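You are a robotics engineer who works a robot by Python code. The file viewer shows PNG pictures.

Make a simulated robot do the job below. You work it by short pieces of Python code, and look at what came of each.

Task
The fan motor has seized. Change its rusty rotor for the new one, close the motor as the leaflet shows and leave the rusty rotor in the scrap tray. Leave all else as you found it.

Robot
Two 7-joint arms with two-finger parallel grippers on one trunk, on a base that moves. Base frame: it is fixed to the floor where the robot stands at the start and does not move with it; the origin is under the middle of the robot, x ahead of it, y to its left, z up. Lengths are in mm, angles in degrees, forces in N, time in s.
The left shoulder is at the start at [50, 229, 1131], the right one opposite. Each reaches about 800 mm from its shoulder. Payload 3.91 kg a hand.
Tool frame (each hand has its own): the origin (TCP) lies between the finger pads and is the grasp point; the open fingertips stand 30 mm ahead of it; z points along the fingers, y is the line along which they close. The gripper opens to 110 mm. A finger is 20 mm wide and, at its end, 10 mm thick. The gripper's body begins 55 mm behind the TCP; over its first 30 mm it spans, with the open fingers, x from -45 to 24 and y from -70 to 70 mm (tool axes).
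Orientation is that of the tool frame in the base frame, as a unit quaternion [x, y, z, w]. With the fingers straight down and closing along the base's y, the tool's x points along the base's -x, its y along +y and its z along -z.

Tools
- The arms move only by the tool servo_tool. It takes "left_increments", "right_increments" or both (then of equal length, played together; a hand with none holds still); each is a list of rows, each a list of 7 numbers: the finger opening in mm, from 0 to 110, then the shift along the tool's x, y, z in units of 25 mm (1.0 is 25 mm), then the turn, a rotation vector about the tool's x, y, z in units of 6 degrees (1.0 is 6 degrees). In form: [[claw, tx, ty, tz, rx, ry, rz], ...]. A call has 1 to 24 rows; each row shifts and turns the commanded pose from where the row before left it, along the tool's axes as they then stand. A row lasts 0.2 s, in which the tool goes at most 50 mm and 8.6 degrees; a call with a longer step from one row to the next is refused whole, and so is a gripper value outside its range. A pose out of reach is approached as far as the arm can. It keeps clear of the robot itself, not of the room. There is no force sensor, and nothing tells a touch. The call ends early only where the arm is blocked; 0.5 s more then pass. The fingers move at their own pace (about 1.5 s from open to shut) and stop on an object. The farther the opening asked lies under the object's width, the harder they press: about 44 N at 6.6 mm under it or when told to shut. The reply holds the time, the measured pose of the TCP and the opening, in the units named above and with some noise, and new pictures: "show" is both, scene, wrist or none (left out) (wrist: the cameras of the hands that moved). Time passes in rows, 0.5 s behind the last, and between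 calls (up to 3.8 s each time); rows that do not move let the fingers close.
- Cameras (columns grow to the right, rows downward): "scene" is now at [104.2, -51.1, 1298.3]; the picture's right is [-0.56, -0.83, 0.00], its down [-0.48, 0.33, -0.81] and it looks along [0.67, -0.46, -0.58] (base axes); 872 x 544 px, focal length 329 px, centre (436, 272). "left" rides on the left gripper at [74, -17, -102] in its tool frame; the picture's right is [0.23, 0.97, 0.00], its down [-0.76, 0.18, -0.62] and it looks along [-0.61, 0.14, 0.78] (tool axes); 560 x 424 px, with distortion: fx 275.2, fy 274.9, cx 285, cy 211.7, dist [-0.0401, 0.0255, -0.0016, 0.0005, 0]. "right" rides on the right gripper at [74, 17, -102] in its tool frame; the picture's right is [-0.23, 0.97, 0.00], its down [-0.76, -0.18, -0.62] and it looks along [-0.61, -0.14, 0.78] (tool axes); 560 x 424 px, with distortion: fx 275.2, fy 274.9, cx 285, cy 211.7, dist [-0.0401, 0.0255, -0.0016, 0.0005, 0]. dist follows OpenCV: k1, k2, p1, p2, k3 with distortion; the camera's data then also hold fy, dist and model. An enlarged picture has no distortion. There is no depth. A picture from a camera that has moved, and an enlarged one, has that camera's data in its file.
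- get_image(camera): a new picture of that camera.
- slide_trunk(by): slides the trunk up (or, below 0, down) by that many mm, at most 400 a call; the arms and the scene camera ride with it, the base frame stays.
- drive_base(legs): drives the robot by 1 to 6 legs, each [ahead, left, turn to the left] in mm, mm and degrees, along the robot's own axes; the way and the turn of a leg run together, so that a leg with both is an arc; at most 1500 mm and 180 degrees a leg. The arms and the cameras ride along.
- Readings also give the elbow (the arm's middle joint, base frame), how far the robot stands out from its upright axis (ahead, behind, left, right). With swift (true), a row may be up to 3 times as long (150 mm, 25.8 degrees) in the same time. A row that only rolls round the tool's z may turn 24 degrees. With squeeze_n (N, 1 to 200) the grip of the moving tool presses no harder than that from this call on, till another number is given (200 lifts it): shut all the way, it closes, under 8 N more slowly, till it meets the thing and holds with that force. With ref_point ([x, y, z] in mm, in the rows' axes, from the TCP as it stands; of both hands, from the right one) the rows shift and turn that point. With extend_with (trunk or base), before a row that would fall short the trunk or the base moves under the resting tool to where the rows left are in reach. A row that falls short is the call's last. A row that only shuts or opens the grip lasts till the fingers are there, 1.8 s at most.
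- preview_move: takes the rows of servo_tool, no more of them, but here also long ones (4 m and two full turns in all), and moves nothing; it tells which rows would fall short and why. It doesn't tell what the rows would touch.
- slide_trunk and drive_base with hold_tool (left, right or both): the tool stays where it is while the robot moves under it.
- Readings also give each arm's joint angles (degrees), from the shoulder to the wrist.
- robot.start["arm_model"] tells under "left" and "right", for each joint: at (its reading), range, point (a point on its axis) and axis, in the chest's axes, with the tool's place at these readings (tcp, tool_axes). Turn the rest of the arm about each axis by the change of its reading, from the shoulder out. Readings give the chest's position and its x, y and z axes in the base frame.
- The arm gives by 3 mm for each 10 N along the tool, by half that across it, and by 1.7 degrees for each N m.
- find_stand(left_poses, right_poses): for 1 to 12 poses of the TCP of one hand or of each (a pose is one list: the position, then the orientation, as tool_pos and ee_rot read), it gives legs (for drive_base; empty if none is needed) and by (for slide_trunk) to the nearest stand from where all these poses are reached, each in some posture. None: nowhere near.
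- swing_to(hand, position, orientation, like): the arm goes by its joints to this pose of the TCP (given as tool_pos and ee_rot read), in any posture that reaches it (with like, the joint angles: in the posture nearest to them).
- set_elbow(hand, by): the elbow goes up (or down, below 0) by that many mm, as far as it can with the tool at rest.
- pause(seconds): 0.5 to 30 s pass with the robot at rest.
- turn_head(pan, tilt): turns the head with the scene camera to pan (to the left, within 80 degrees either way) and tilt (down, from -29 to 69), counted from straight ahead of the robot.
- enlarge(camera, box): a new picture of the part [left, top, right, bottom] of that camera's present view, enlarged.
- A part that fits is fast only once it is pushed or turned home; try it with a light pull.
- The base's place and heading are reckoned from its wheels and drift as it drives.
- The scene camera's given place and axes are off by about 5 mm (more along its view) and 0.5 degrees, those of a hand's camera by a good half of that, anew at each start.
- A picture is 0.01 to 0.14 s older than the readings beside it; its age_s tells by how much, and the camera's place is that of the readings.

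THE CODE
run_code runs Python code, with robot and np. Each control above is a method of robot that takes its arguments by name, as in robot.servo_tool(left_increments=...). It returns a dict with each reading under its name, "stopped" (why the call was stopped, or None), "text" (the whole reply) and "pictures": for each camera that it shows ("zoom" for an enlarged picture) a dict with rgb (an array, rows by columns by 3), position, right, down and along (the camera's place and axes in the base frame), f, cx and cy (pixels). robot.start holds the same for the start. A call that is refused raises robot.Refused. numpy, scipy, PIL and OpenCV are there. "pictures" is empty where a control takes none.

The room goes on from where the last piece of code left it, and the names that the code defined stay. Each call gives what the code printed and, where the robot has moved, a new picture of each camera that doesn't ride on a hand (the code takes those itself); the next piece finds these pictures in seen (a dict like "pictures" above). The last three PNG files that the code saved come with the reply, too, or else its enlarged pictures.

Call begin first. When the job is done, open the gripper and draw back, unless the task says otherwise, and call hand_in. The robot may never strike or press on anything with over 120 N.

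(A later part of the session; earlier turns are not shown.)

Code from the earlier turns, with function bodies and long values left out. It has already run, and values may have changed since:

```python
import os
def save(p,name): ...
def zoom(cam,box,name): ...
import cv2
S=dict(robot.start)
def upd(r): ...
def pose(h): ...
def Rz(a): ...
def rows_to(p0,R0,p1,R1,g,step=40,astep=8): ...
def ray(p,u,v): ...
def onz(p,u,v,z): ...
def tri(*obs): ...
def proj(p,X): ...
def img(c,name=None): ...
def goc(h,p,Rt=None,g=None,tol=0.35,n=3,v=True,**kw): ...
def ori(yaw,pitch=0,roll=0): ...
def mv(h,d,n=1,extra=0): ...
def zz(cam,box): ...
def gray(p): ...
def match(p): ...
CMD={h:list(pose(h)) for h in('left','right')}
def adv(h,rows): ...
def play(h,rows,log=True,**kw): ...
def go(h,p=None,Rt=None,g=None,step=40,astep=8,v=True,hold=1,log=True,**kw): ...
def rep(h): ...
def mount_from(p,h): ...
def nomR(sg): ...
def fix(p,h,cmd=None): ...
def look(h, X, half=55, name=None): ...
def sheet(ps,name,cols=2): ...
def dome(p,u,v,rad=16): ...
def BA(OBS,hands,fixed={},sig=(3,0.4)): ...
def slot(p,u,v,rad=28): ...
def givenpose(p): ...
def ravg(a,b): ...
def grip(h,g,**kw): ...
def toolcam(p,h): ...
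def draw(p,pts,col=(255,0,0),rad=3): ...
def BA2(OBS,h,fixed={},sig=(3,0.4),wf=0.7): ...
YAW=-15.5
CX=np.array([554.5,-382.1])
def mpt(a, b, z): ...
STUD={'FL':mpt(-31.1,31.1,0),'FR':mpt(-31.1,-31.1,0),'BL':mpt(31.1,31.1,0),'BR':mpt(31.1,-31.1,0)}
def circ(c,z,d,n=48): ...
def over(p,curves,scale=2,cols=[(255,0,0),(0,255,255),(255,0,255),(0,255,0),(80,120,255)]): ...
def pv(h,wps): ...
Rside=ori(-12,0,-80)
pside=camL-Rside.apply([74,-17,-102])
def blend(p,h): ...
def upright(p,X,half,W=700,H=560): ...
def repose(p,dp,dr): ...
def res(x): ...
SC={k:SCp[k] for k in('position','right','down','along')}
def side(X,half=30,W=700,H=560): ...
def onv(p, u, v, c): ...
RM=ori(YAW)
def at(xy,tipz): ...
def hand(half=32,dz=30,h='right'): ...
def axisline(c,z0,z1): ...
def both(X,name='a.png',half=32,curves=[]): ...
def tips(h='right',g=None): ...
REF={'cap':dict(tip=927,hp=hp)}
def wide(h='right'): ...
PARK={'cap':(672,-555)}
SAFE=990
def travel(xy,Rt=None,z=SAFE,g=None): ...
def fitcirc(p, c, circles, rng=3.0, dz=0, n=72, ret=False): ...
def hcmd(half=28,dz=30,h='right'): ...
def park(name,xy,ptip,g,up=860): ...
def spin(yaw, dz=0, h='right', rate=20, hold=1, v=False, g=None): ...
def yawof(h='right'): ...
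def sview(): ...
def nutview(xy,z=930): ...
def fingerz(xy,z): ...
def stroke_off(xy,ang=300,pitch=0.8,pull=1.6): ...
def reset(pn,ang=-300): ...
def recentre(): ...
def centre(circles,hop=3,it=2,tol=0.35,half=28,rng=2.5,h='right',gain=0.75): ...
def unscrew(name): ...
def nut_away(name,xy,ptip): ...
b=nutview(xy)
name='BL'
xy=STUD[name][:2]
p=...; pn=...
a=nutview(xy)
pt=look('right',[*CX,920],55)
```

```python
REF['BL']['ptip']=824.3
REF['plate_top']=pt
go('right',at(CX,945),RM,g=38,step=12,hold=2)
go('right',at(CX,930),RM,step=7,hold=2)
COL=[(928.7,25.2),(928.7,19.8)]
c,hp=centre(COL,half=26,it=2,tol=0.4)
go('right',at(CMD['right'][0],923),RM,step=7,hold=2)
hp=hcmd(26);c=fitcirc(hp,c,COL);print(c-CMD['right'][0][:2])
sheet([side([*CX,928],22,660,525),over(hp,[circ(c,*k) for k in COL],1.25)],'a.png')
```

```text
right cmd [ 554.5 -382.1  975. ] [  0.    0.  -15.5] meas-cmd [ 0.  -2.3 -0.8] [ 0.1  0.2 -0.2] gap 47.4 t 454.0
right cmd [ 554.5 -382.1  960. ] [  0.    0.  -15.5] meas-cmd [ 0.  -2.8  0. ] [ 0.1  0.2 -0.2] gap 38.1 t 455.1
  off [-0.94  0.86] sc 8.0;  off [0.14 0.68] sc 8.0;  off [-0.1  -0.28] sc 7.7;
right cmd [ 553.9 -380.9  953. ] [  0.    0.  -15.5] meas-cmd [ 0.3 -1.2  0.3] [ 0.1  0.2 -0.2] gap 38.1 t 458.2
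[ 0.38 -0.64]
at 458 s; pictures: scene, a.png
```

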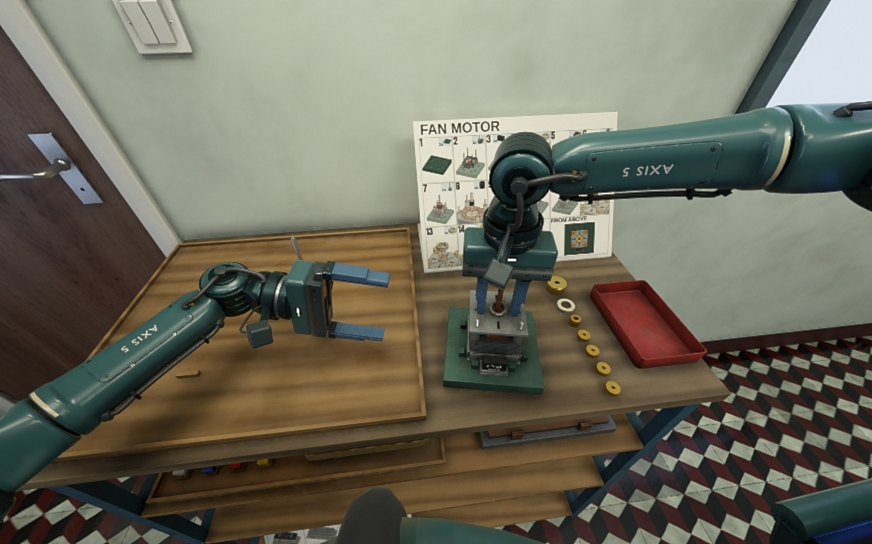

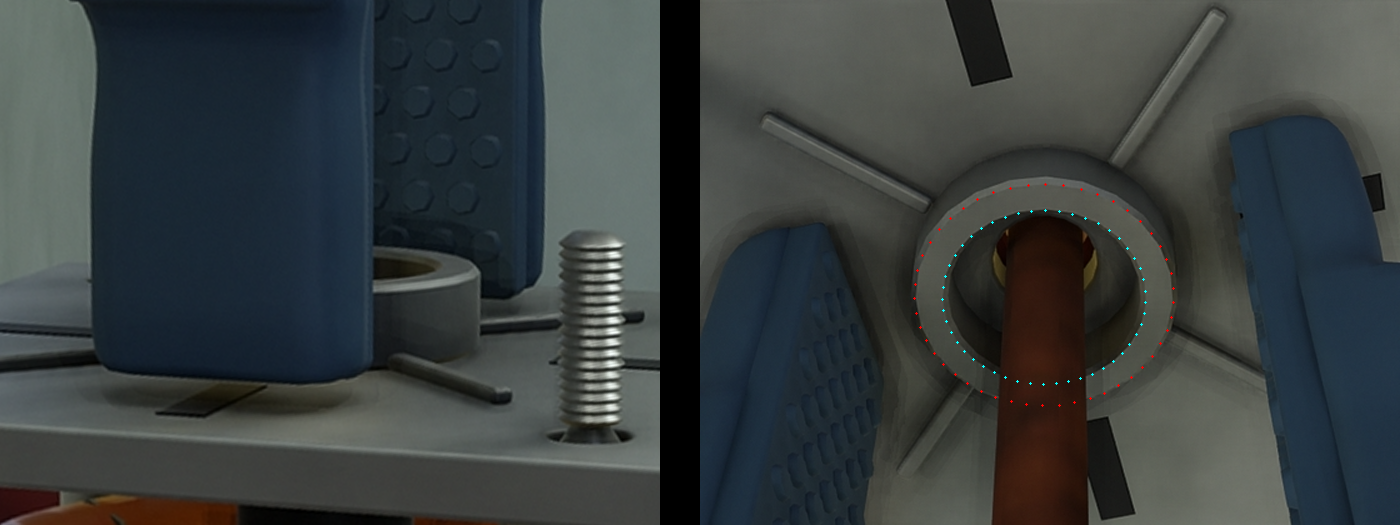

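```python
pxy=CMD['right'][0][:2]+[0.2,-0.4]
go('right',at(pxy,925),hold=0,v=False);go('right',at(pxy,921.5),hold=2)
grip('right',0,squeeze_n=35);rep('right')
REF['plate']=dict(tip=921.5,xy=pxy.copy(),hp=hcmd(50))
go('right',at(pxy,928),step=2.2,hold=1)
a=sview()
sheet([a,REF['plate']['hp']],'a.png')
```

```text
right cmd [ 554.1 -381.3  951.5] [  0.    0.  -15.5] meas-cmd [-0.6 -1.1 -0.2] [ 0.1  0.2 -0.2] gap 38.1 t 459.4
right cmd [ 554.1 -381.3  951.5] [  0.    0.  -15.5] meas-cmd [-0.7 -1.1 -0.3] [ 0.1  0.2 -0.2] gap 25.2 t 460.4
right cmd [ 554.1 -381.3  958. ] [  0.    0.  -15.5] meas-cmd [-0.6 -1.4  1. ] [ 0.1  0.2 -0.2] gap 25.2 t 461.3
at 461 s; pictures: scene, a.png
```

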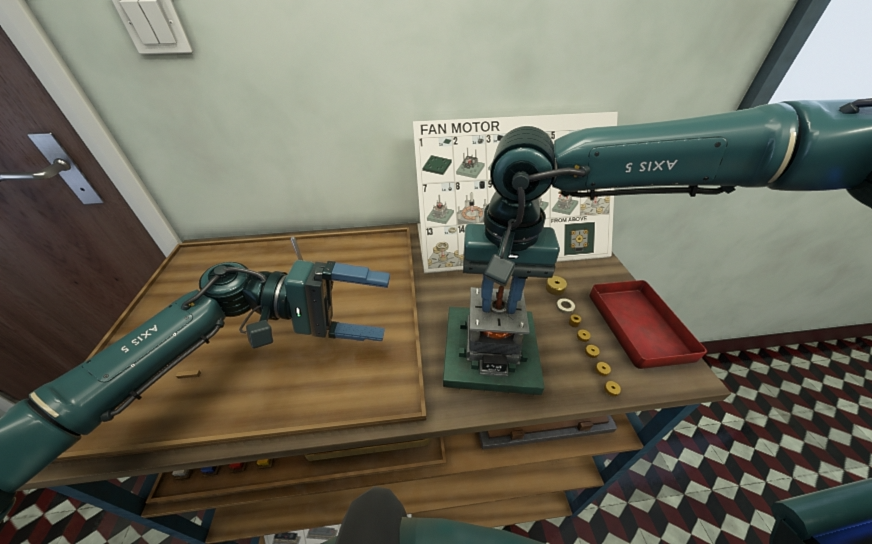

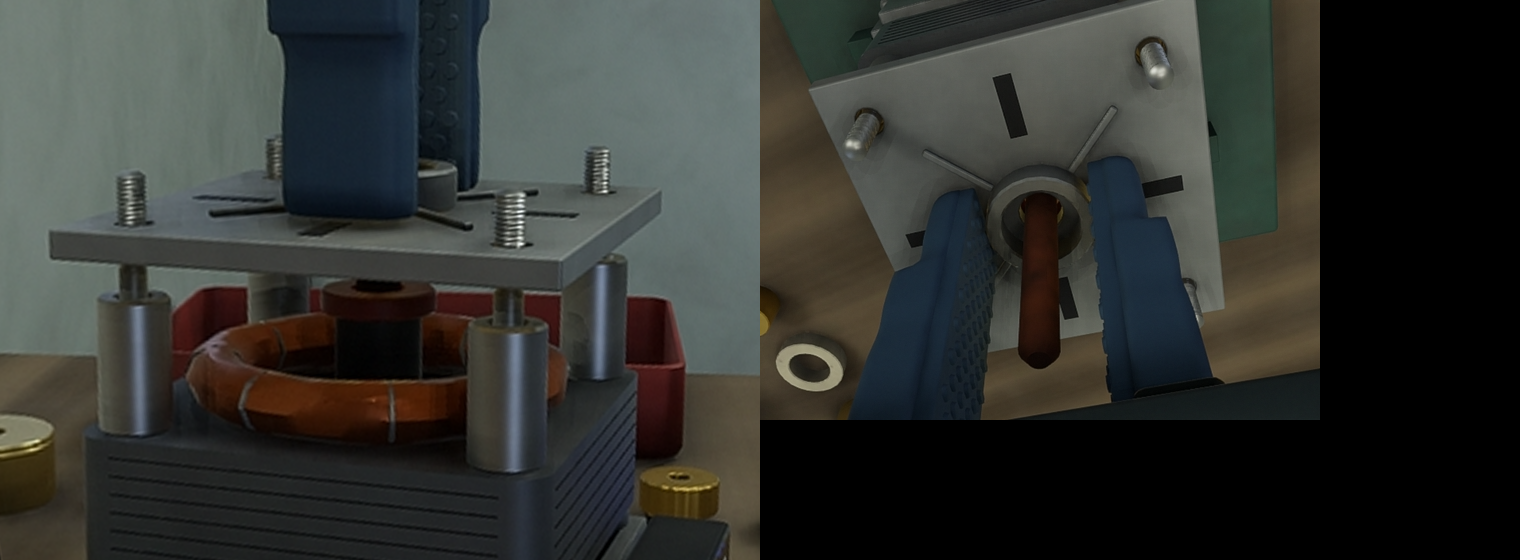

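```python
go('right',at(pxy,945),step=3,hold=1)
REF['plate']['s945']=sview();REF['plate']['h945']=hcmd(50)
go('right',at(pxy,995),step=5,hold=1)
a=side([*CX,915],48,760,560);b=side([*CX,908],18,760,560)
REF['open_side']=a;REF['open_side2']=b;REF['open_tip']=side([*CX,965],18,760,560)
sheet([a,b],'a.png')
```

```text
right cmd [ 554.1 -381.3  975. ] [  0.    0.  -15.5] meas-cmd [ 0.1 -2.2  1.1] [ 0.1  0.2 -0.2] gap 25.2 t 462.9
right cmd [ 554.1 -381.3 1025. ] [  0.    0.  -15.5] meas-cmd [-0.4 -2.   2.1] [ 0.1  0.2 -0.2] gap 25.2 t 465.2
at 465 s; pictures: scene, a.png
```

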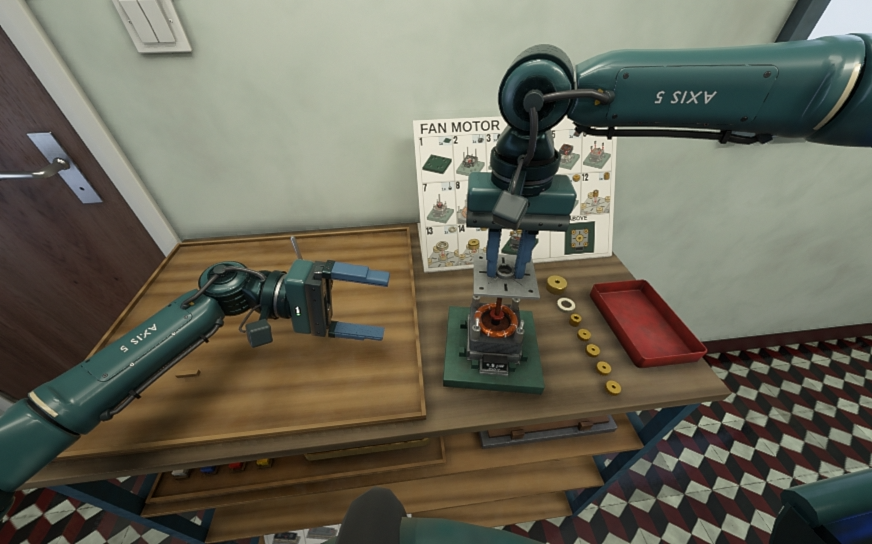

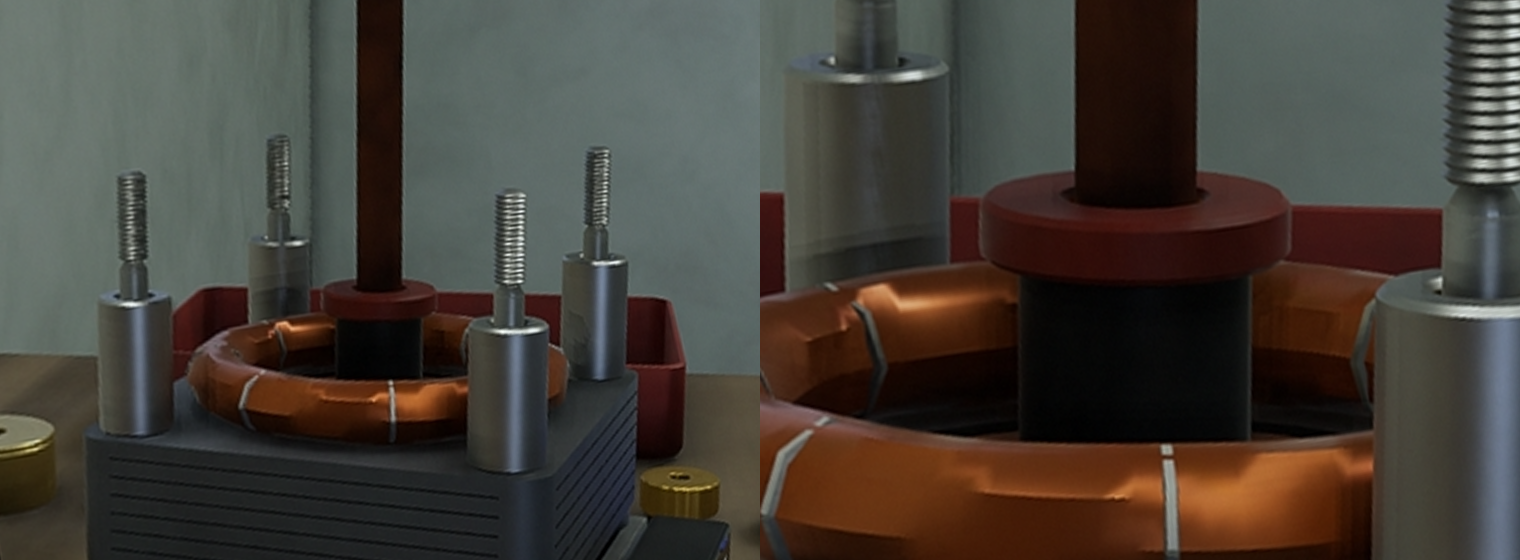

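```python
go('left',pside+[-20,30,90],Rside,step=25,hold=0)
go('left',[520,0,1080],ori(-5,0,-20),hold=0)
go('left',[520,60,1080],ori(0),hold=1)
go('right',at((530,-200),995),RM,step=25,hold=2)
w1=wide()
go('right',at((530,-200),900),RM,step=20,hold=2)
w2=wide()
sq=lambda c,z,hw=41:np.array([[c[0],c[1],z]+Rz(YAW).apply(v) for t in np.linspace(-hw,hw,12) for v in([t,hw,0],[t,-hw,0],[hw,t,0],[-hw,t,0])])
sheet([over(w,[sq((530,-200),824)],1.7) for w in(w1,w2)],'a.png')
```

```text
left cmd [ 567.1 -160.8 1023.5] [-80.   0. -12.] meas-cmd [0.1 0.8 0.9] [0.  0.1 0.1] gap 110.1 t 466.4
left cmd [ 520.    0. 1080.] [-20.   0.  -5.] meas-cmd [-1.  -1.   0.3] [0.3 0.3 0.2] gap 110.1 t 468.6
left cmd [ 520.   60. 1080.] [-0.  0. -0.] meas-cmd [1.8 0.2 0. ] [0.  0.1 0. ] gap 110.1 t 469.7
right cmd [ 530. -200. 1025.] [  0.    0.  -15.5] meas-cmd [ 1.1 -1.1  0.2] [ 0.1  0.2 -0.2] gap 25.2 t 472.1
right cmd [ 530. -200.  930.] [  0.    0.  -15.5] meas-cmd [ 2.1 -1.1  1.1] [ 0.1  0.2 -0.2] gap 25.2 t 473.7
at 474 s; pictures: scene, a.png
```

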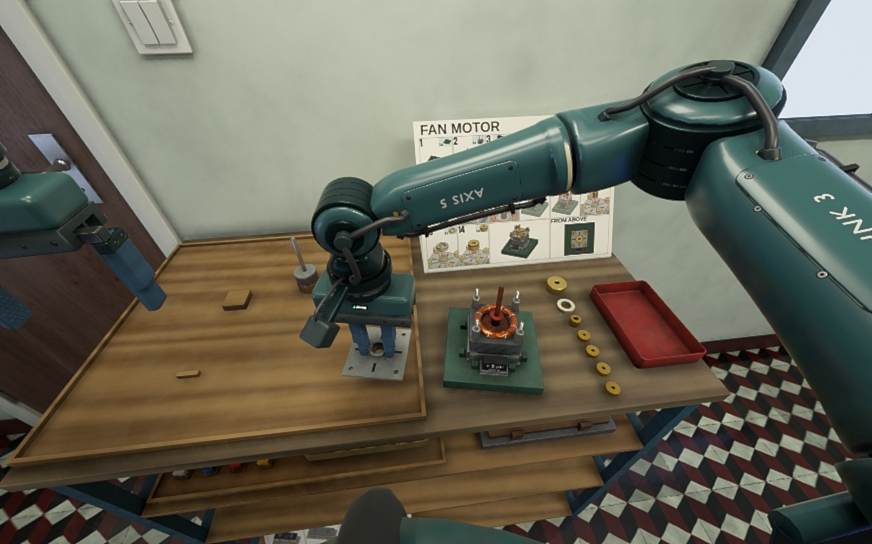

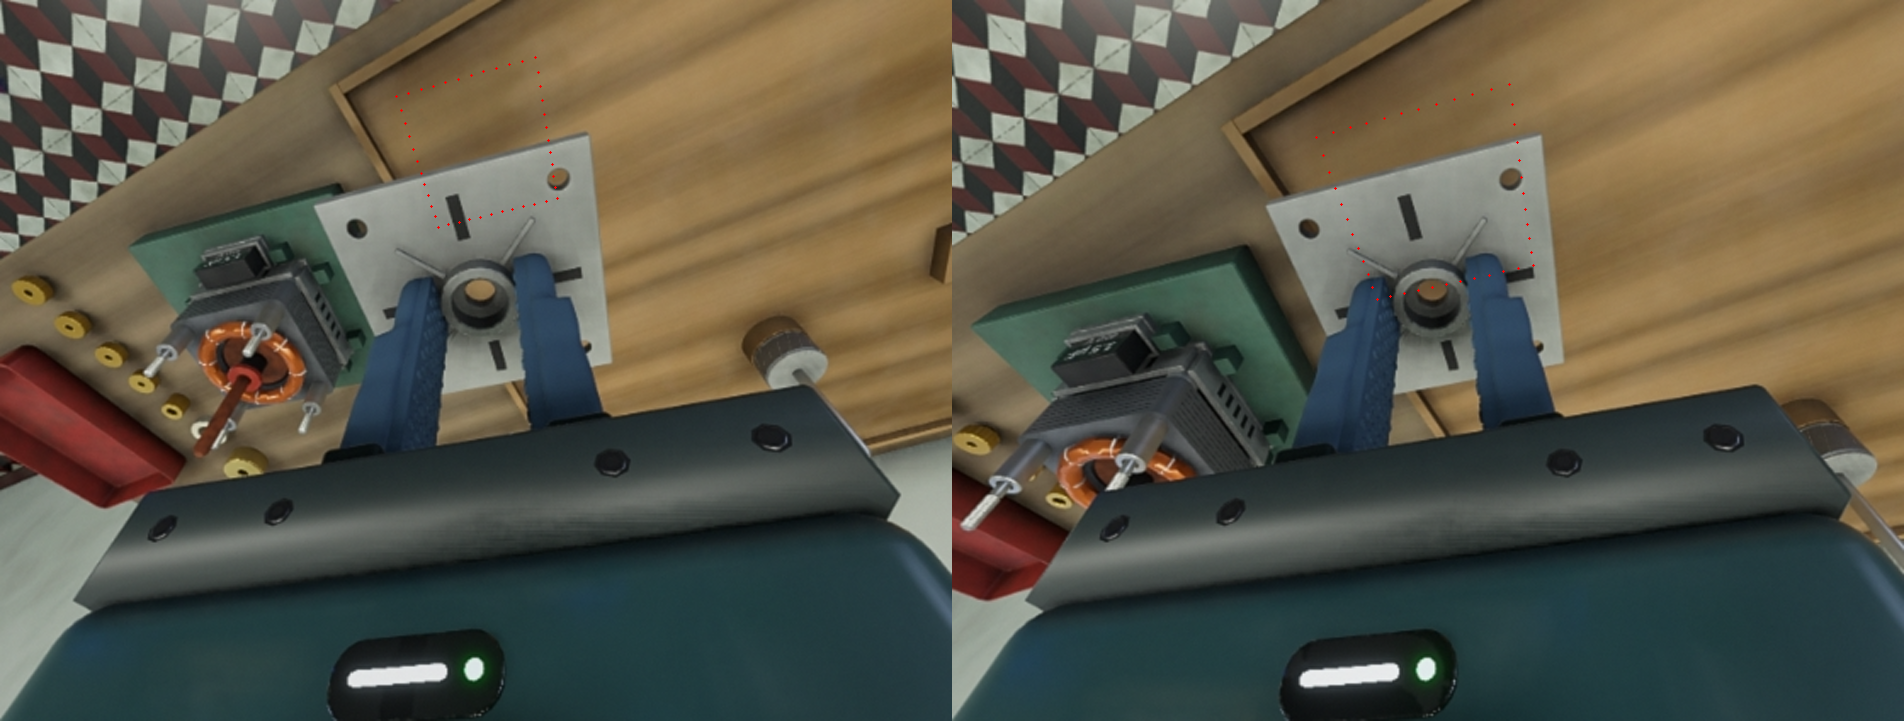

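```python
def planez(pa,pb,c,hw,zs):
    out=[]
    gx,gy=np.meshgrid(np.arange(-hw[0],hw[0],0.5),np.arange(-hw[1],hw[1],0.5))
    for z in zs:
        X=np.stack([c[0]+gx.ravel(),c[1]+gy.ravel(),np.full(gx.size,z)],1);T=[]
        for p in(pa,pb):
            uv=proj(p,X).astype(np.float32).reshape(*gx.shape,2)
            t=cv2.remap(gray(p),uv[...,0],uv[...,1],cv2.INTER_LINEAR);t=cv2.GaussianBlur(t,(0,0),2)-cv2.GaussianBlur(t,(0,0),14)
            T.append((t-t.mean())/t.std())
        out.append((T[0]*T[1]).mean())
    i=int(np.argmax(out));return zs[i],round(float(out[i]),3)
go('right',at((545,-192),900),RM,step=20,hold=2)
pa=look('right',[530,-95,824],45)
go('right',at((490,-192),900),RM,step=20,hold=2)
pb=look('right',[530,-95,824],45)
print(planez(pa,pb,(530,-95),(25,20),np.arange(810,840,0.5)))
print(planez(pa,pb,(515,-95),(15,20),np.arange(810,840,0.5)),planez(pa,pb,(545,-95),(15,20),np.arange(810,840,0.5)))
sheet([pa,pb],'a.png')
```

```text
right cmd [ 545. -192.  930.] [  0.    0.  -15.5] meas-cmd [ 0.7 -4.   0.6] [ 0.1  0.2 -0.2] gap 25.2 t 474.3
right cmd [ 490. -192.  930.] [  0.    0.  -15.5] meas-cmd [ 1.  -1.6  2.8] [ 0.1  0.2 -0.2] gap 25.2 t 475.4
(np.float64(823.0), 0.413)
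(np.float64(826.5), 0.184) (np.float64(822.5), 0.992)
at 475 s; pictures: scene, a.png
```

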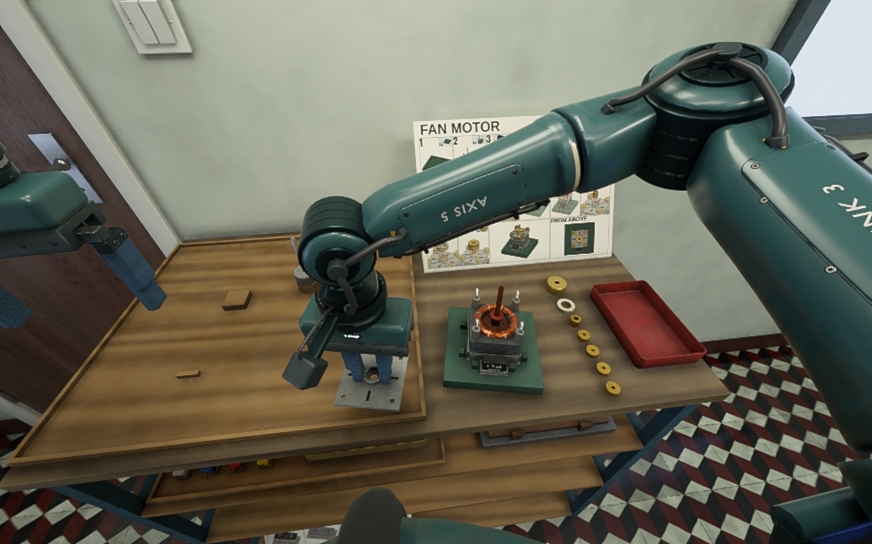

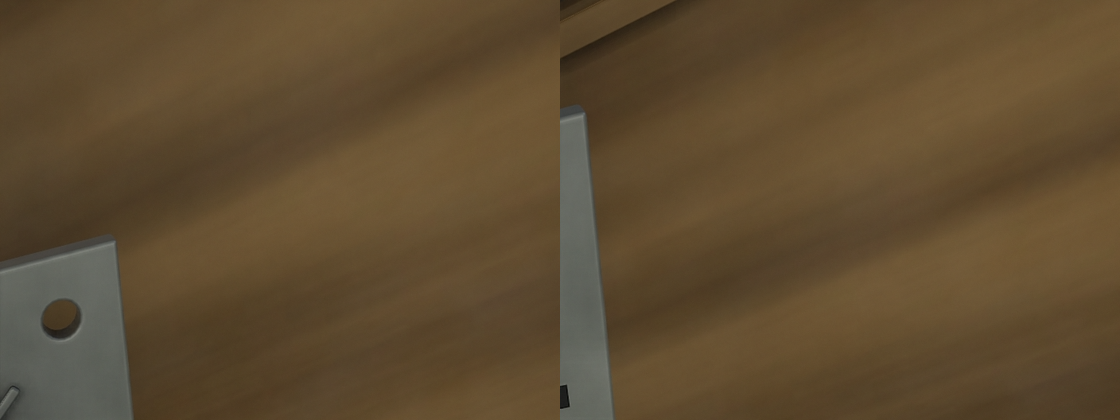

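```python
PARK['plate']=(530,-192)
go('right',at(PARK['plate'],850),RM,step=20,hold=0)
go('right',at(PARK['plate'],834),RM,step=6,hold=2)
ims=[];prev=pose('right')[0]
for z in(832,830,828,826,824):
    go('right',at(PARK['plate'],z),hold=2,v=False);m=pose('right')[0];print(z,np.round(m-prev,1),m);
    ims.append(look('scene',[495,-185,826],22))
    if np.abs(m-prev).max()<0.45: break
    prev=m
sheet([cv2.resize(i['rgb'],None,fx=.7,fy=.7) for i in ims],'a.png',3)
```

```text
right cmd [ 530. -192.  880.] [  0.    0.  -15.5] meas-cmd [-1.5 -2.6 -0.5] [ 0.1  0.2 -0.2] gap 25.2 t 476.8
right cmd [ 530. -192.  864.] [  0.    0.  -15.5] meas-cmd [ 0.9 -1.   0.2] [ 0.1  0.2 -0.2] gap 25.2 t 477.8
832 [ 0.2 -0.1 -0.4] [ 531.1 -193.1  863.8]
at 479 s; pictures: scene, a.png
```

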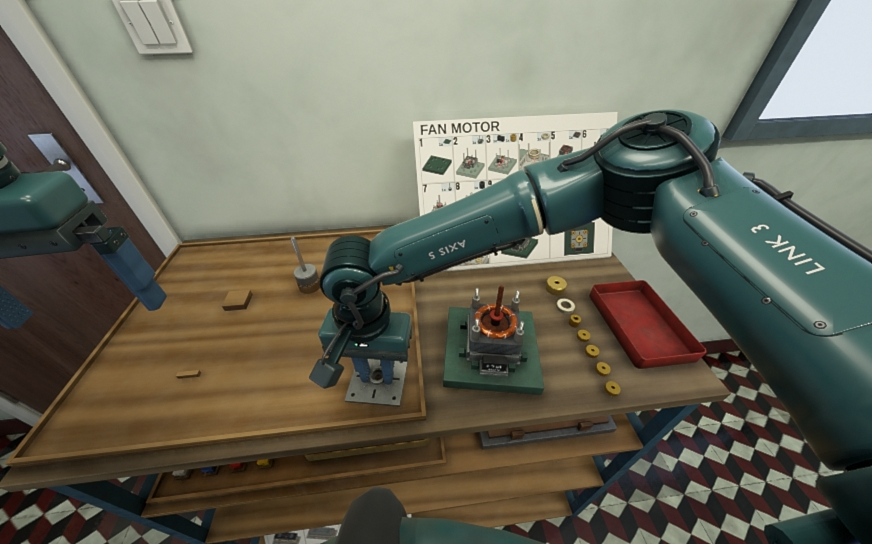

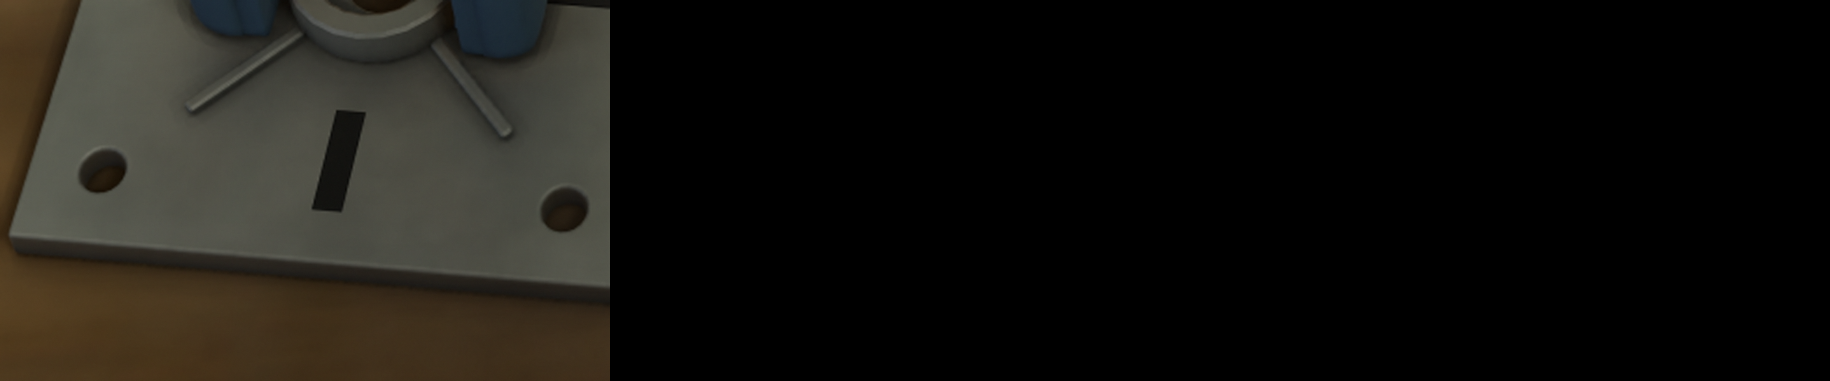

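```python
def plate_uv():
    q=look('scene',[495,-185,826],22);return q
q0=plate_uv();prev=pose('right')[0]
def shift(q0,q1,box):
    x0,y0,x1,y1=box
    m=cv2.matchTemplate(gray(q1),gray(q0)[y0:y1,x0:x1],cv2.TM_CCOEFF_NORMED);y,x=np.unravel_index(m.argmax(),m.shape)
    return x-x0+q0['cx']-q1['cx'],y-y0+q0['cy']-q1['cy'],round(float(m.max()),2)
for z in(830,828,826):
    go('right',at(PARK['plate'],z),hold=2,v=False);m=pose('right')[0];q1=plate_uv()
    sh=shift(q0,q1,(80,170,560,400));print(z,np.round(m-prev,1),m,sh,S['chest position'])
    if np.abs(m-prev).max()<0.45 and abs(sh[1])<4: break
    prev=m;q0=q1
save(q1,'a.png')
```

```text
830 [-0.1  0.1 -0.1] [ 531.  -193.   863.7] (np.float64(-1.0), np.float64(0.0), 1.0) [127.4, -222.8, 1131.5]
at 479 s; pictures: scene, a.png
```

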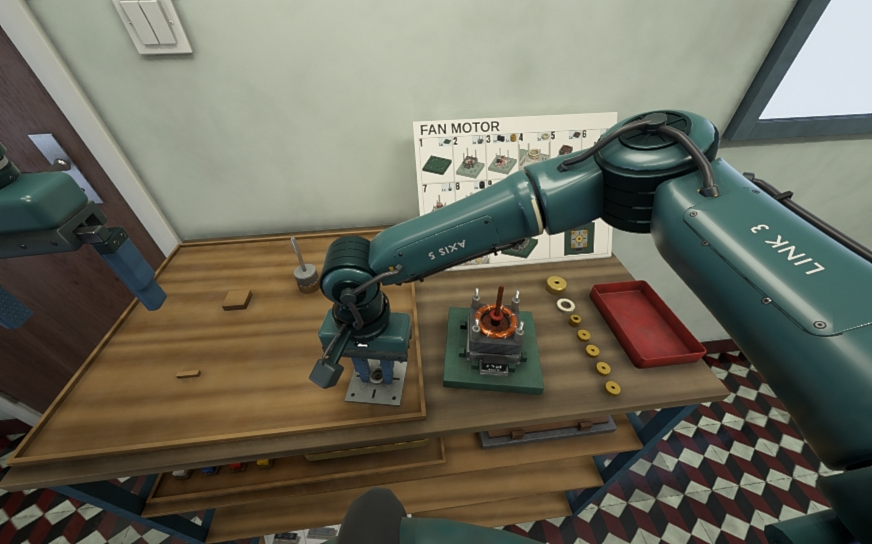

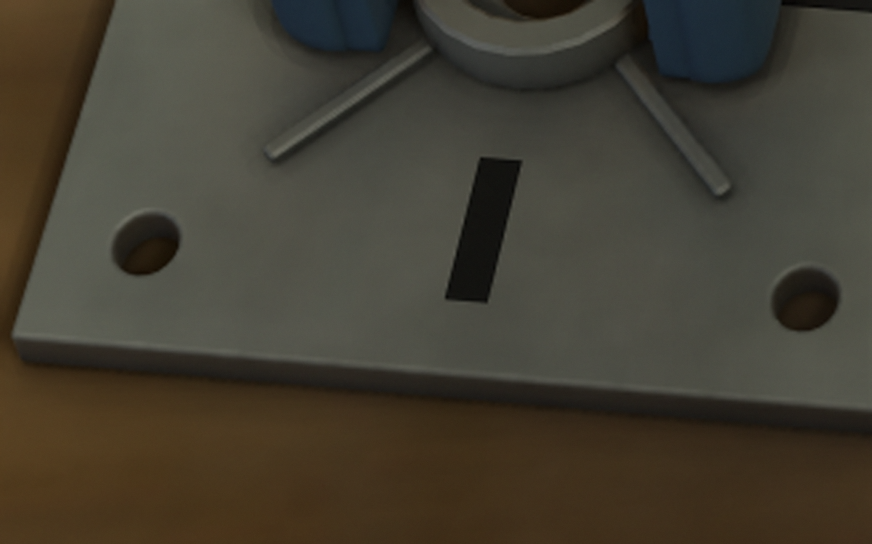

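```python
go('right',at(PARK['plate'],833.2),hold=2)
REF['plate']['ptip']=833.2;REF['plate']['park']=hcmd(50)
grip('right',36);h2=hcmd(50)
go('right',at(PARK['plate'],860),step=9,hold=0,v=False)
travel(CX,g=30,z=992)
go('left',[520,0,1080],ori(-5,0,-20),hold=0,v=False)
go('left',pside+[-20,30,90],Rside,hold=0,v=False)
go('left',pside,Rside,step=25,hold=2)
print(S['left_joint angles'])
a=side([*CX,915],48,760,560)
top=look('right',[*CX,905],45)
sheet([REF['plate']['park'],h2],'b.png');sheet([a,top],'a.png')
```

```text
right cmd [ 530.  -192.   863.2] [  0.    0.  -15.5] meas-cmd [-0.9 -0.3  1.6] [ 0.1  0.1 -0.2] gap 25.2 t 479.9
left cmd [ 587.1 -190.8  933.5] [-80.   0. -12.] meas-cmd [ 2.2 -0.7  2.2] [ 0. -0.  0.] gap 110.1 t 489.3
[48.6, 34.3, -55.8, 84.4, -46.6, 64.2, -171.2]
at 489 s; pictures: scene, b.png, a.png
```

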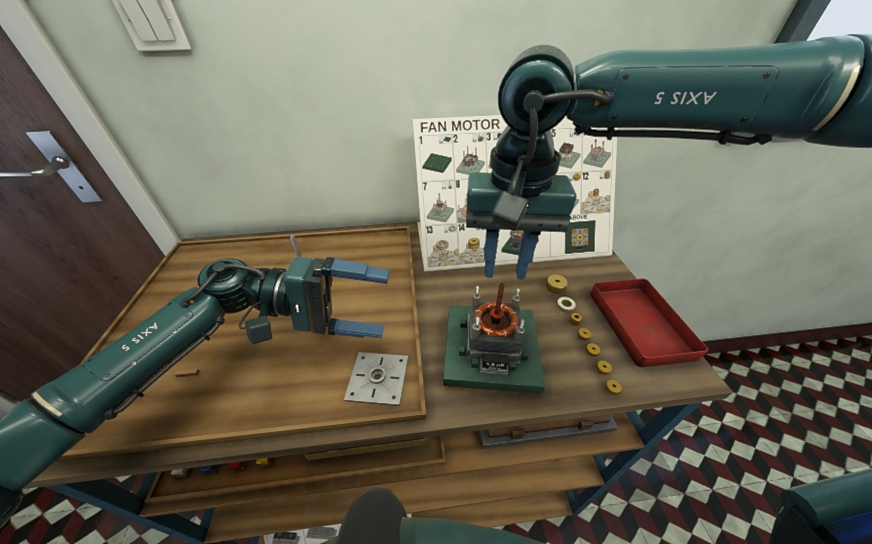

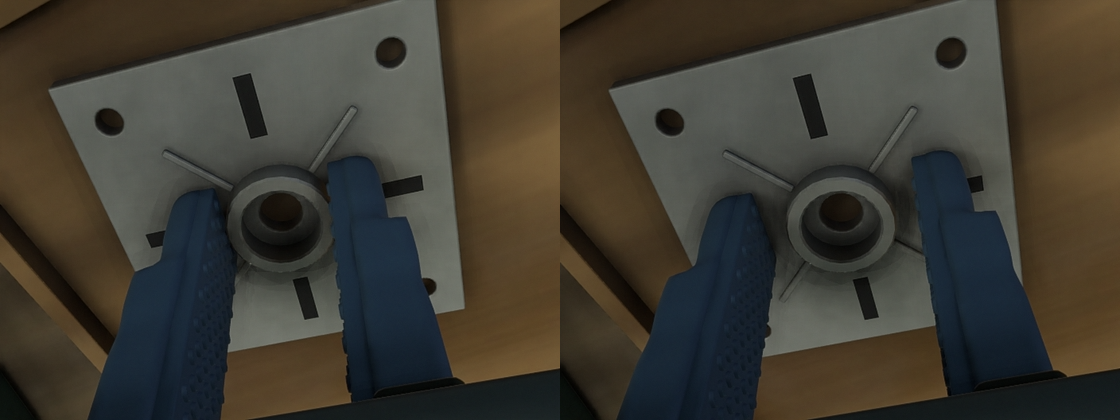

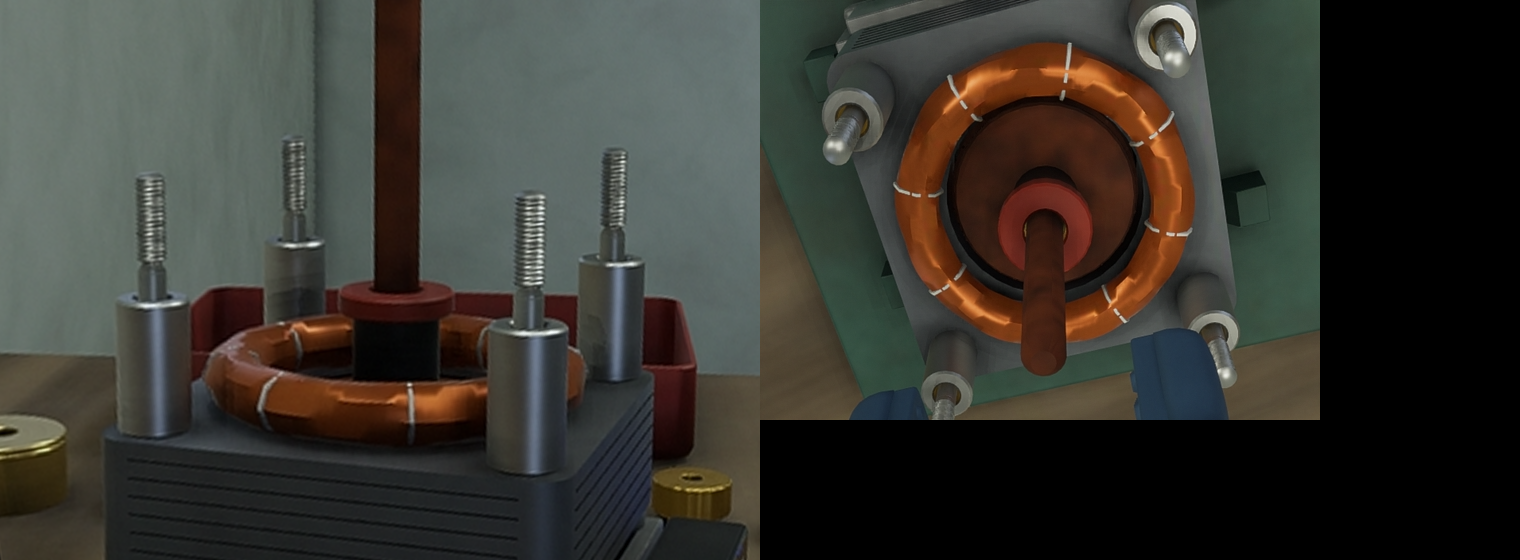

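```python
def submatch(img_,T):
    m=cv2.matchTemplate(img_,T,cv2.TM_CCOEFF_NORMED);y,x=np.unravel_index(m.argmax(),m.shape)
    if 0<x<m.shape[1]-1 and 0<y<m.shape[0]-1:
        dx=(m[y,x-1]-m[y,x+1])/(2*(m[y,x-1]-2*m[y,x]+m[y,x+1]));dy=(m[y-1,x]-m[y+1,x])/(2*(m[y-1,x]-2*m[y,x]+m[y+1,x]))
    else: dx=dy=0
    return x+dx,y+dy,float(m.max())
def hpf(g): return cv2.GaussianBlur(g,(0,0),1)-cv2.GaussianBlur(g,(0,0),8)
def resync(v=True):
    ref=REF['open_side']
    for it in range(2):
        a=side([*CX,915],48,760,560)
        x,y,s=submatch(hpf(gray(a)),hpf(gray(ref))[385:530,75:560])
        d=np.array([x-75,y-385])*48/280
        SC['position']=SC['position']-d[0]*a['right']-d[1]*a['down']
        if v: print('resync',np.round(d,2),round(s,2))
        if np.abs(d).max()<0.3: break
resync()
WSH=[(914.3,19.6),(914.3,9.6)]
go('right',at(CX,935),RM,g=29,step=15,hold=0)
go('right',at(CX,917),RM,step=6,hold=2)
c,hp=centre(WSH,half=22,it=2,tol=0.4)
go('right',at(CMD['right'][0],909.3),RM,step=4,hold=2)
hp=hcmd(22);c=fitcirc(hp,c,WSH);print(c-CMD['right'][0][:2])
sheet([side([*CX,912],18,660,525),over(hp,[circ(c,*k) for k in WSH],1.25)],'a.png')
```

```text
resync [3.22 0.29] 0.97
resync [0.03 0.04] 0.97
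right cmd [ 554.5 -382.1  965. ] [  0.    0.  -15.5] meas-cmd [-1.  -2.2  1.4] [ 0.   0.2 -0.2] gap 28.7 t 490.7
right cmd [ 554.5 -382.1  947. ] [  0.    0.  -15.5] meas-cmd [-1.  -2.6  1.1] [ 0.   0.2 -0.2] gap 28.7 t 492.0
  off [0.38 1.58] sc 7.7;  off [-0.22  0.92] sc 8.0;  off [-0.34 -0.04] sc 8.5;
right cmd [ 554.6 -380.2  939.3] [  0.    0.  -15.5] meas-cmd [-0.6 -2.5  0.7] [ 0.   0.2 -0.2] gap 28.7 t 495.4
[-0.58 -0.1 ]
at 495 s; pictures: scene, a.png
```

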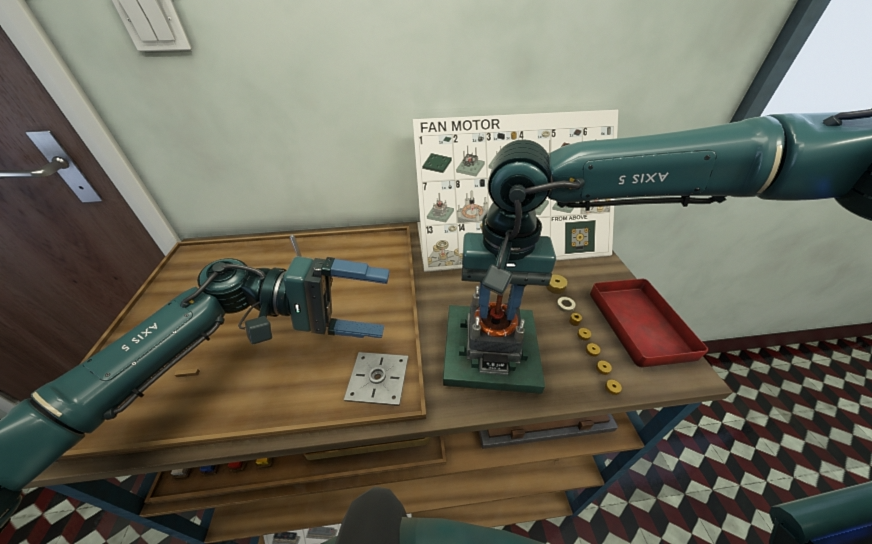

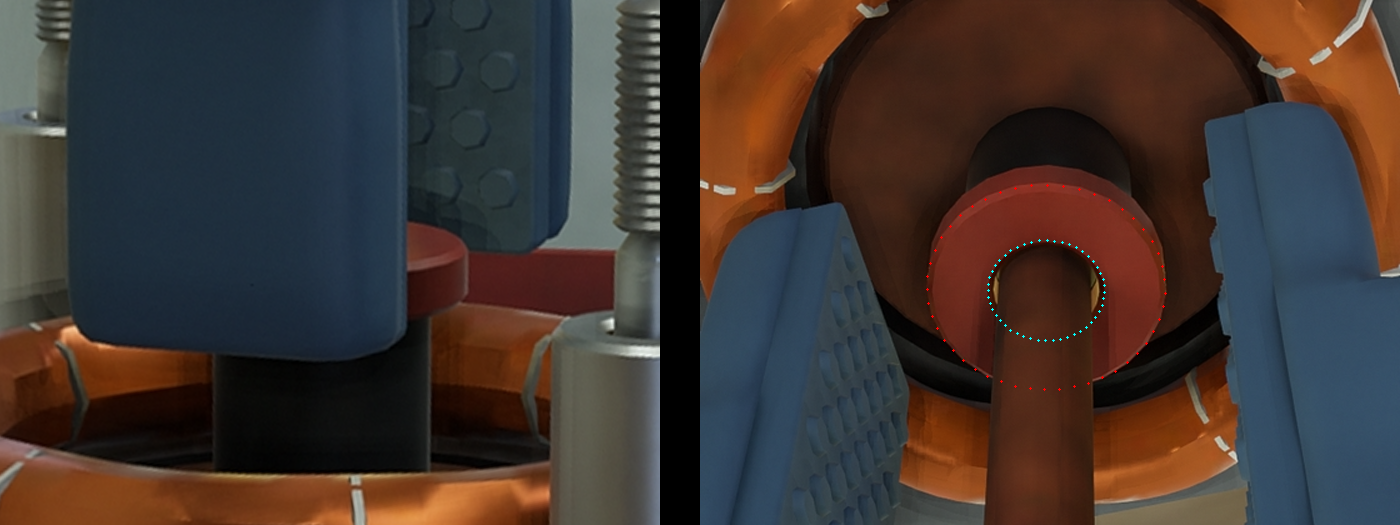

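```python
pxy=CMD['right'][0][:2]+[-0.3,0]
go('right',at(pxy,912),hold=0,v=False);go('right',at(pxy,908.9),hold=2)
grip('right',0,squeeze_n=12);rep('right')
REF['washer']=dict(tip=908.9,xy=pxy.copy(),hp=hcmd(24))
go('right',at(pxy,925),step=3,hold=1)
sheet([side([*CX,915],22,660,525),hcmd(24)],'a.png')
```

```text
right cmd [ 554.3 -380.2  938.9] [  0.    0.  -15.5] meas-cmd [-0.4 -1.3  0.8] [ 0.   0.2 -0.2] gap 28.7 t 496.6
right cmd [ 554.3 -380.2  938.9] [  0.    0.  -15.5] meas-cmd [-0.5 -1.3  0.8] [ 0.   0.2 -0.2] gap 19.4 t 497.8
right cmd [ 554.3 -380.2  955. ] [  0.    0.  -15.5] meas-cmd [-1.3 -2.   0.4] [ 0.   0.2 -0.2] gap 19.4 t 499.3
at 499 s; pictures: scene, a.png
```

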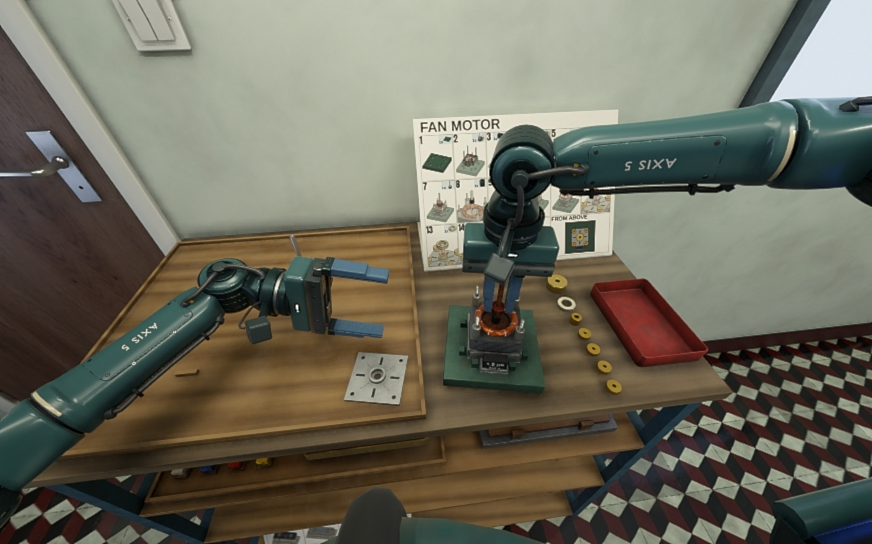

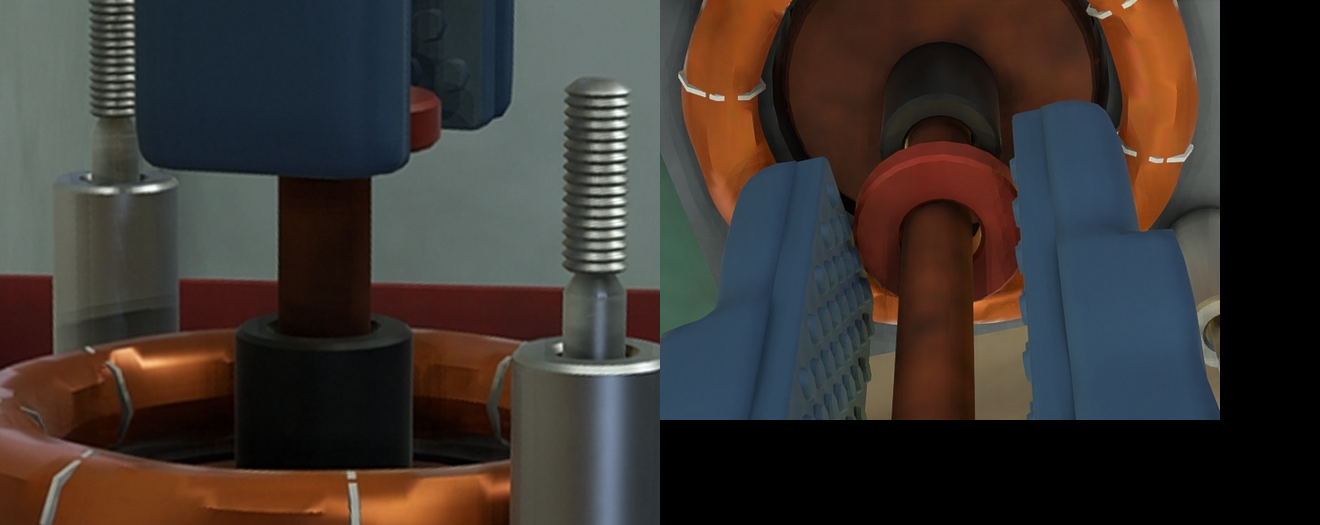

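```python
go('right',at(pxy,SAFE),step=5,hold=0,v=False)
xyw=(684,-497);PARK['washer']=xyw
travel(xyw)
go('right',at(xyw,880),step=25,hold=1,v=False)
w=wide()
go('right',at(xyw,840),step=15,hold=0,v=False)
go('right',at(xyw,822),step=6,hold=2)
a=side([*xyw,826],20,660,525)
sheet([a,hcmd(24)],'a.png');save(w,'b.png')
```

```text
right cmd [ 684. -497.  852.] [  0.    0.  -15.5] meas-cmd [-0.9 -3.9  1.2] [ 0.   0.2 -0.2] gap 19.4 t 507.0
at 507 s; pictures: scene, a.png, b.png
```

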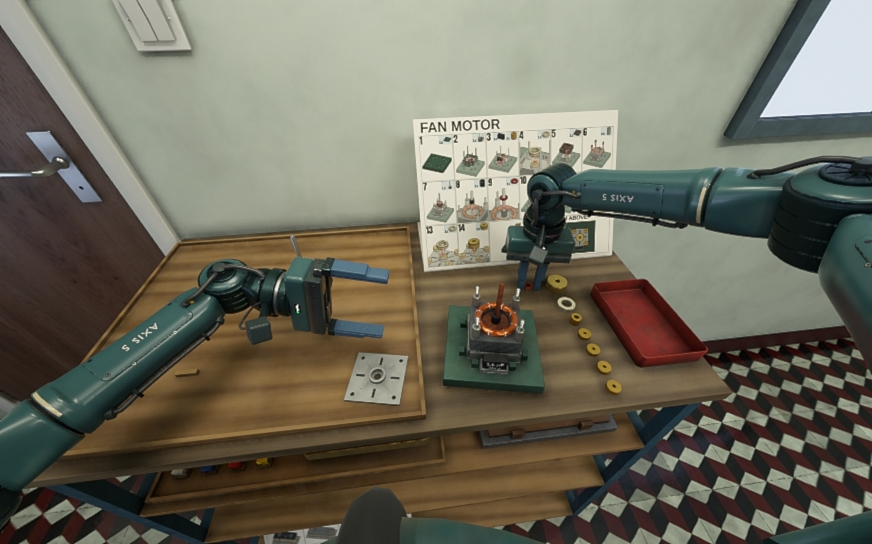

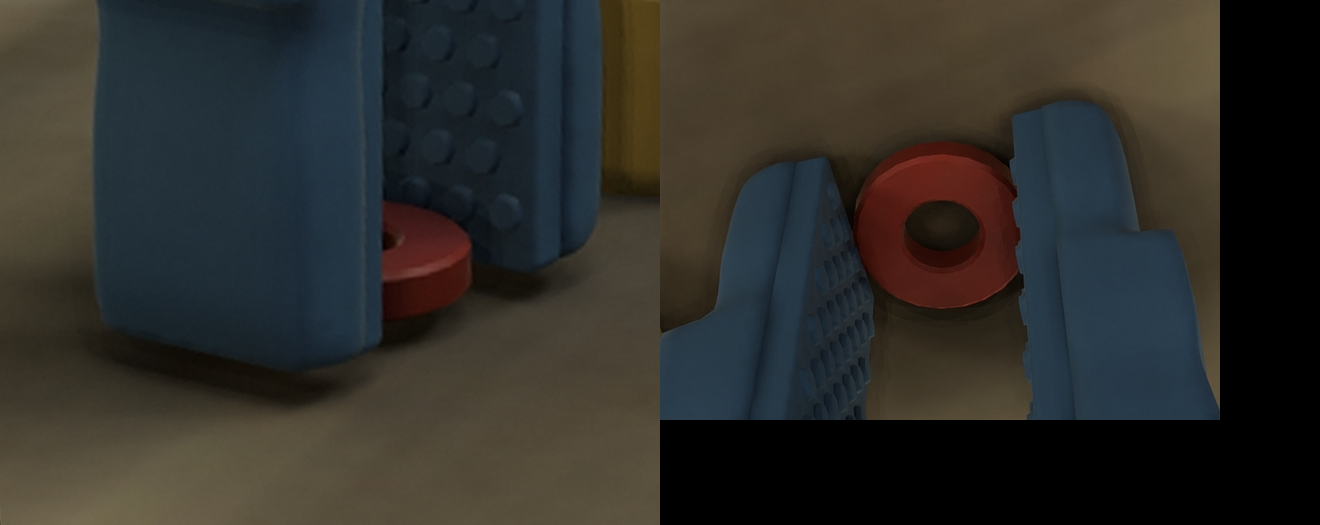

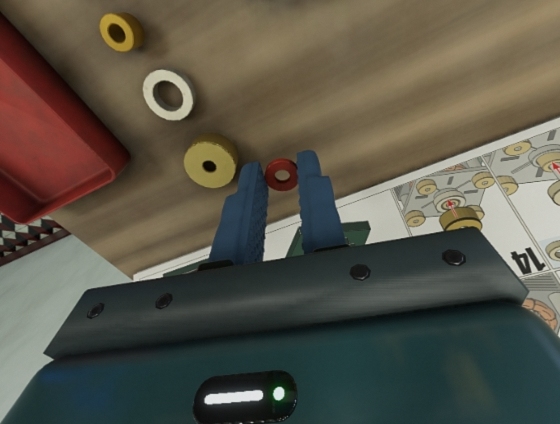

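```python
go('right',at(xyw,819.6),hold=2)
a=side([*xyw,826],20,660,525);REF['washer']['ptip']=819.6;REF['washer']['park']=hcmd(24)
grip('right',28);b=side([*xyw,826],20,660,525)
go('right',at(xyw,850),step=8,hold=0,v=False)
sheet([a,b],'b.png')
CH=np.array([554.3,-380.6])
travel(CH,g=24)
SLV=[(910.4,14.4),(910.4,9.6)]
go('right',at(CH,935),RM,step=15,hold=0,v=False)
go('right',at(CH,913),RM,step=6,hold=2)
c,hp=centre(SLV,half=22,it=2,tol=0.4)
go('right',at(CMD['right'][0],902.8),RM,step=4,hold=2)
hp=hcmd(22);c=fitcirc(hp,c,SLV);print(c-CMD['right'][0][:2])
sheet([side([*CX,908],18,660,525),over(hp,[circ(c,*k) for k in SLV],1.25)],'a.png')
```

```text
right cmd [ 684.  -497.   849.6] [  0.    0.  -15.5] meas-cmd [-0.7 -3.9  0.9] [ 0.   0.2 -0.2] gap 19.4 t 507.7
right cmd [ 554.3 -380.6  943. ] [  0.    0.  -15.5] meas-cmd [-2.1 -1.8 -0.7] [-0.1  0.1 -0.2] gap 23.9 t 514.8
  off [0.2  0.38] sc 5.2;  off [-0.16  0.5 ] sc 5.4;  off [0.26 0.26] sc 5.3;
right cmd [ 554.3 -379.9  932.8] [  0.    0.  -15.5] meas-cmd [-0.9 -3.3  1.3] [-0.1  0.1 -0.2] gap 23.9 t 518.4
[-0.34  0.86]
at 518 s; pictures: scene, b.png, a.png
```

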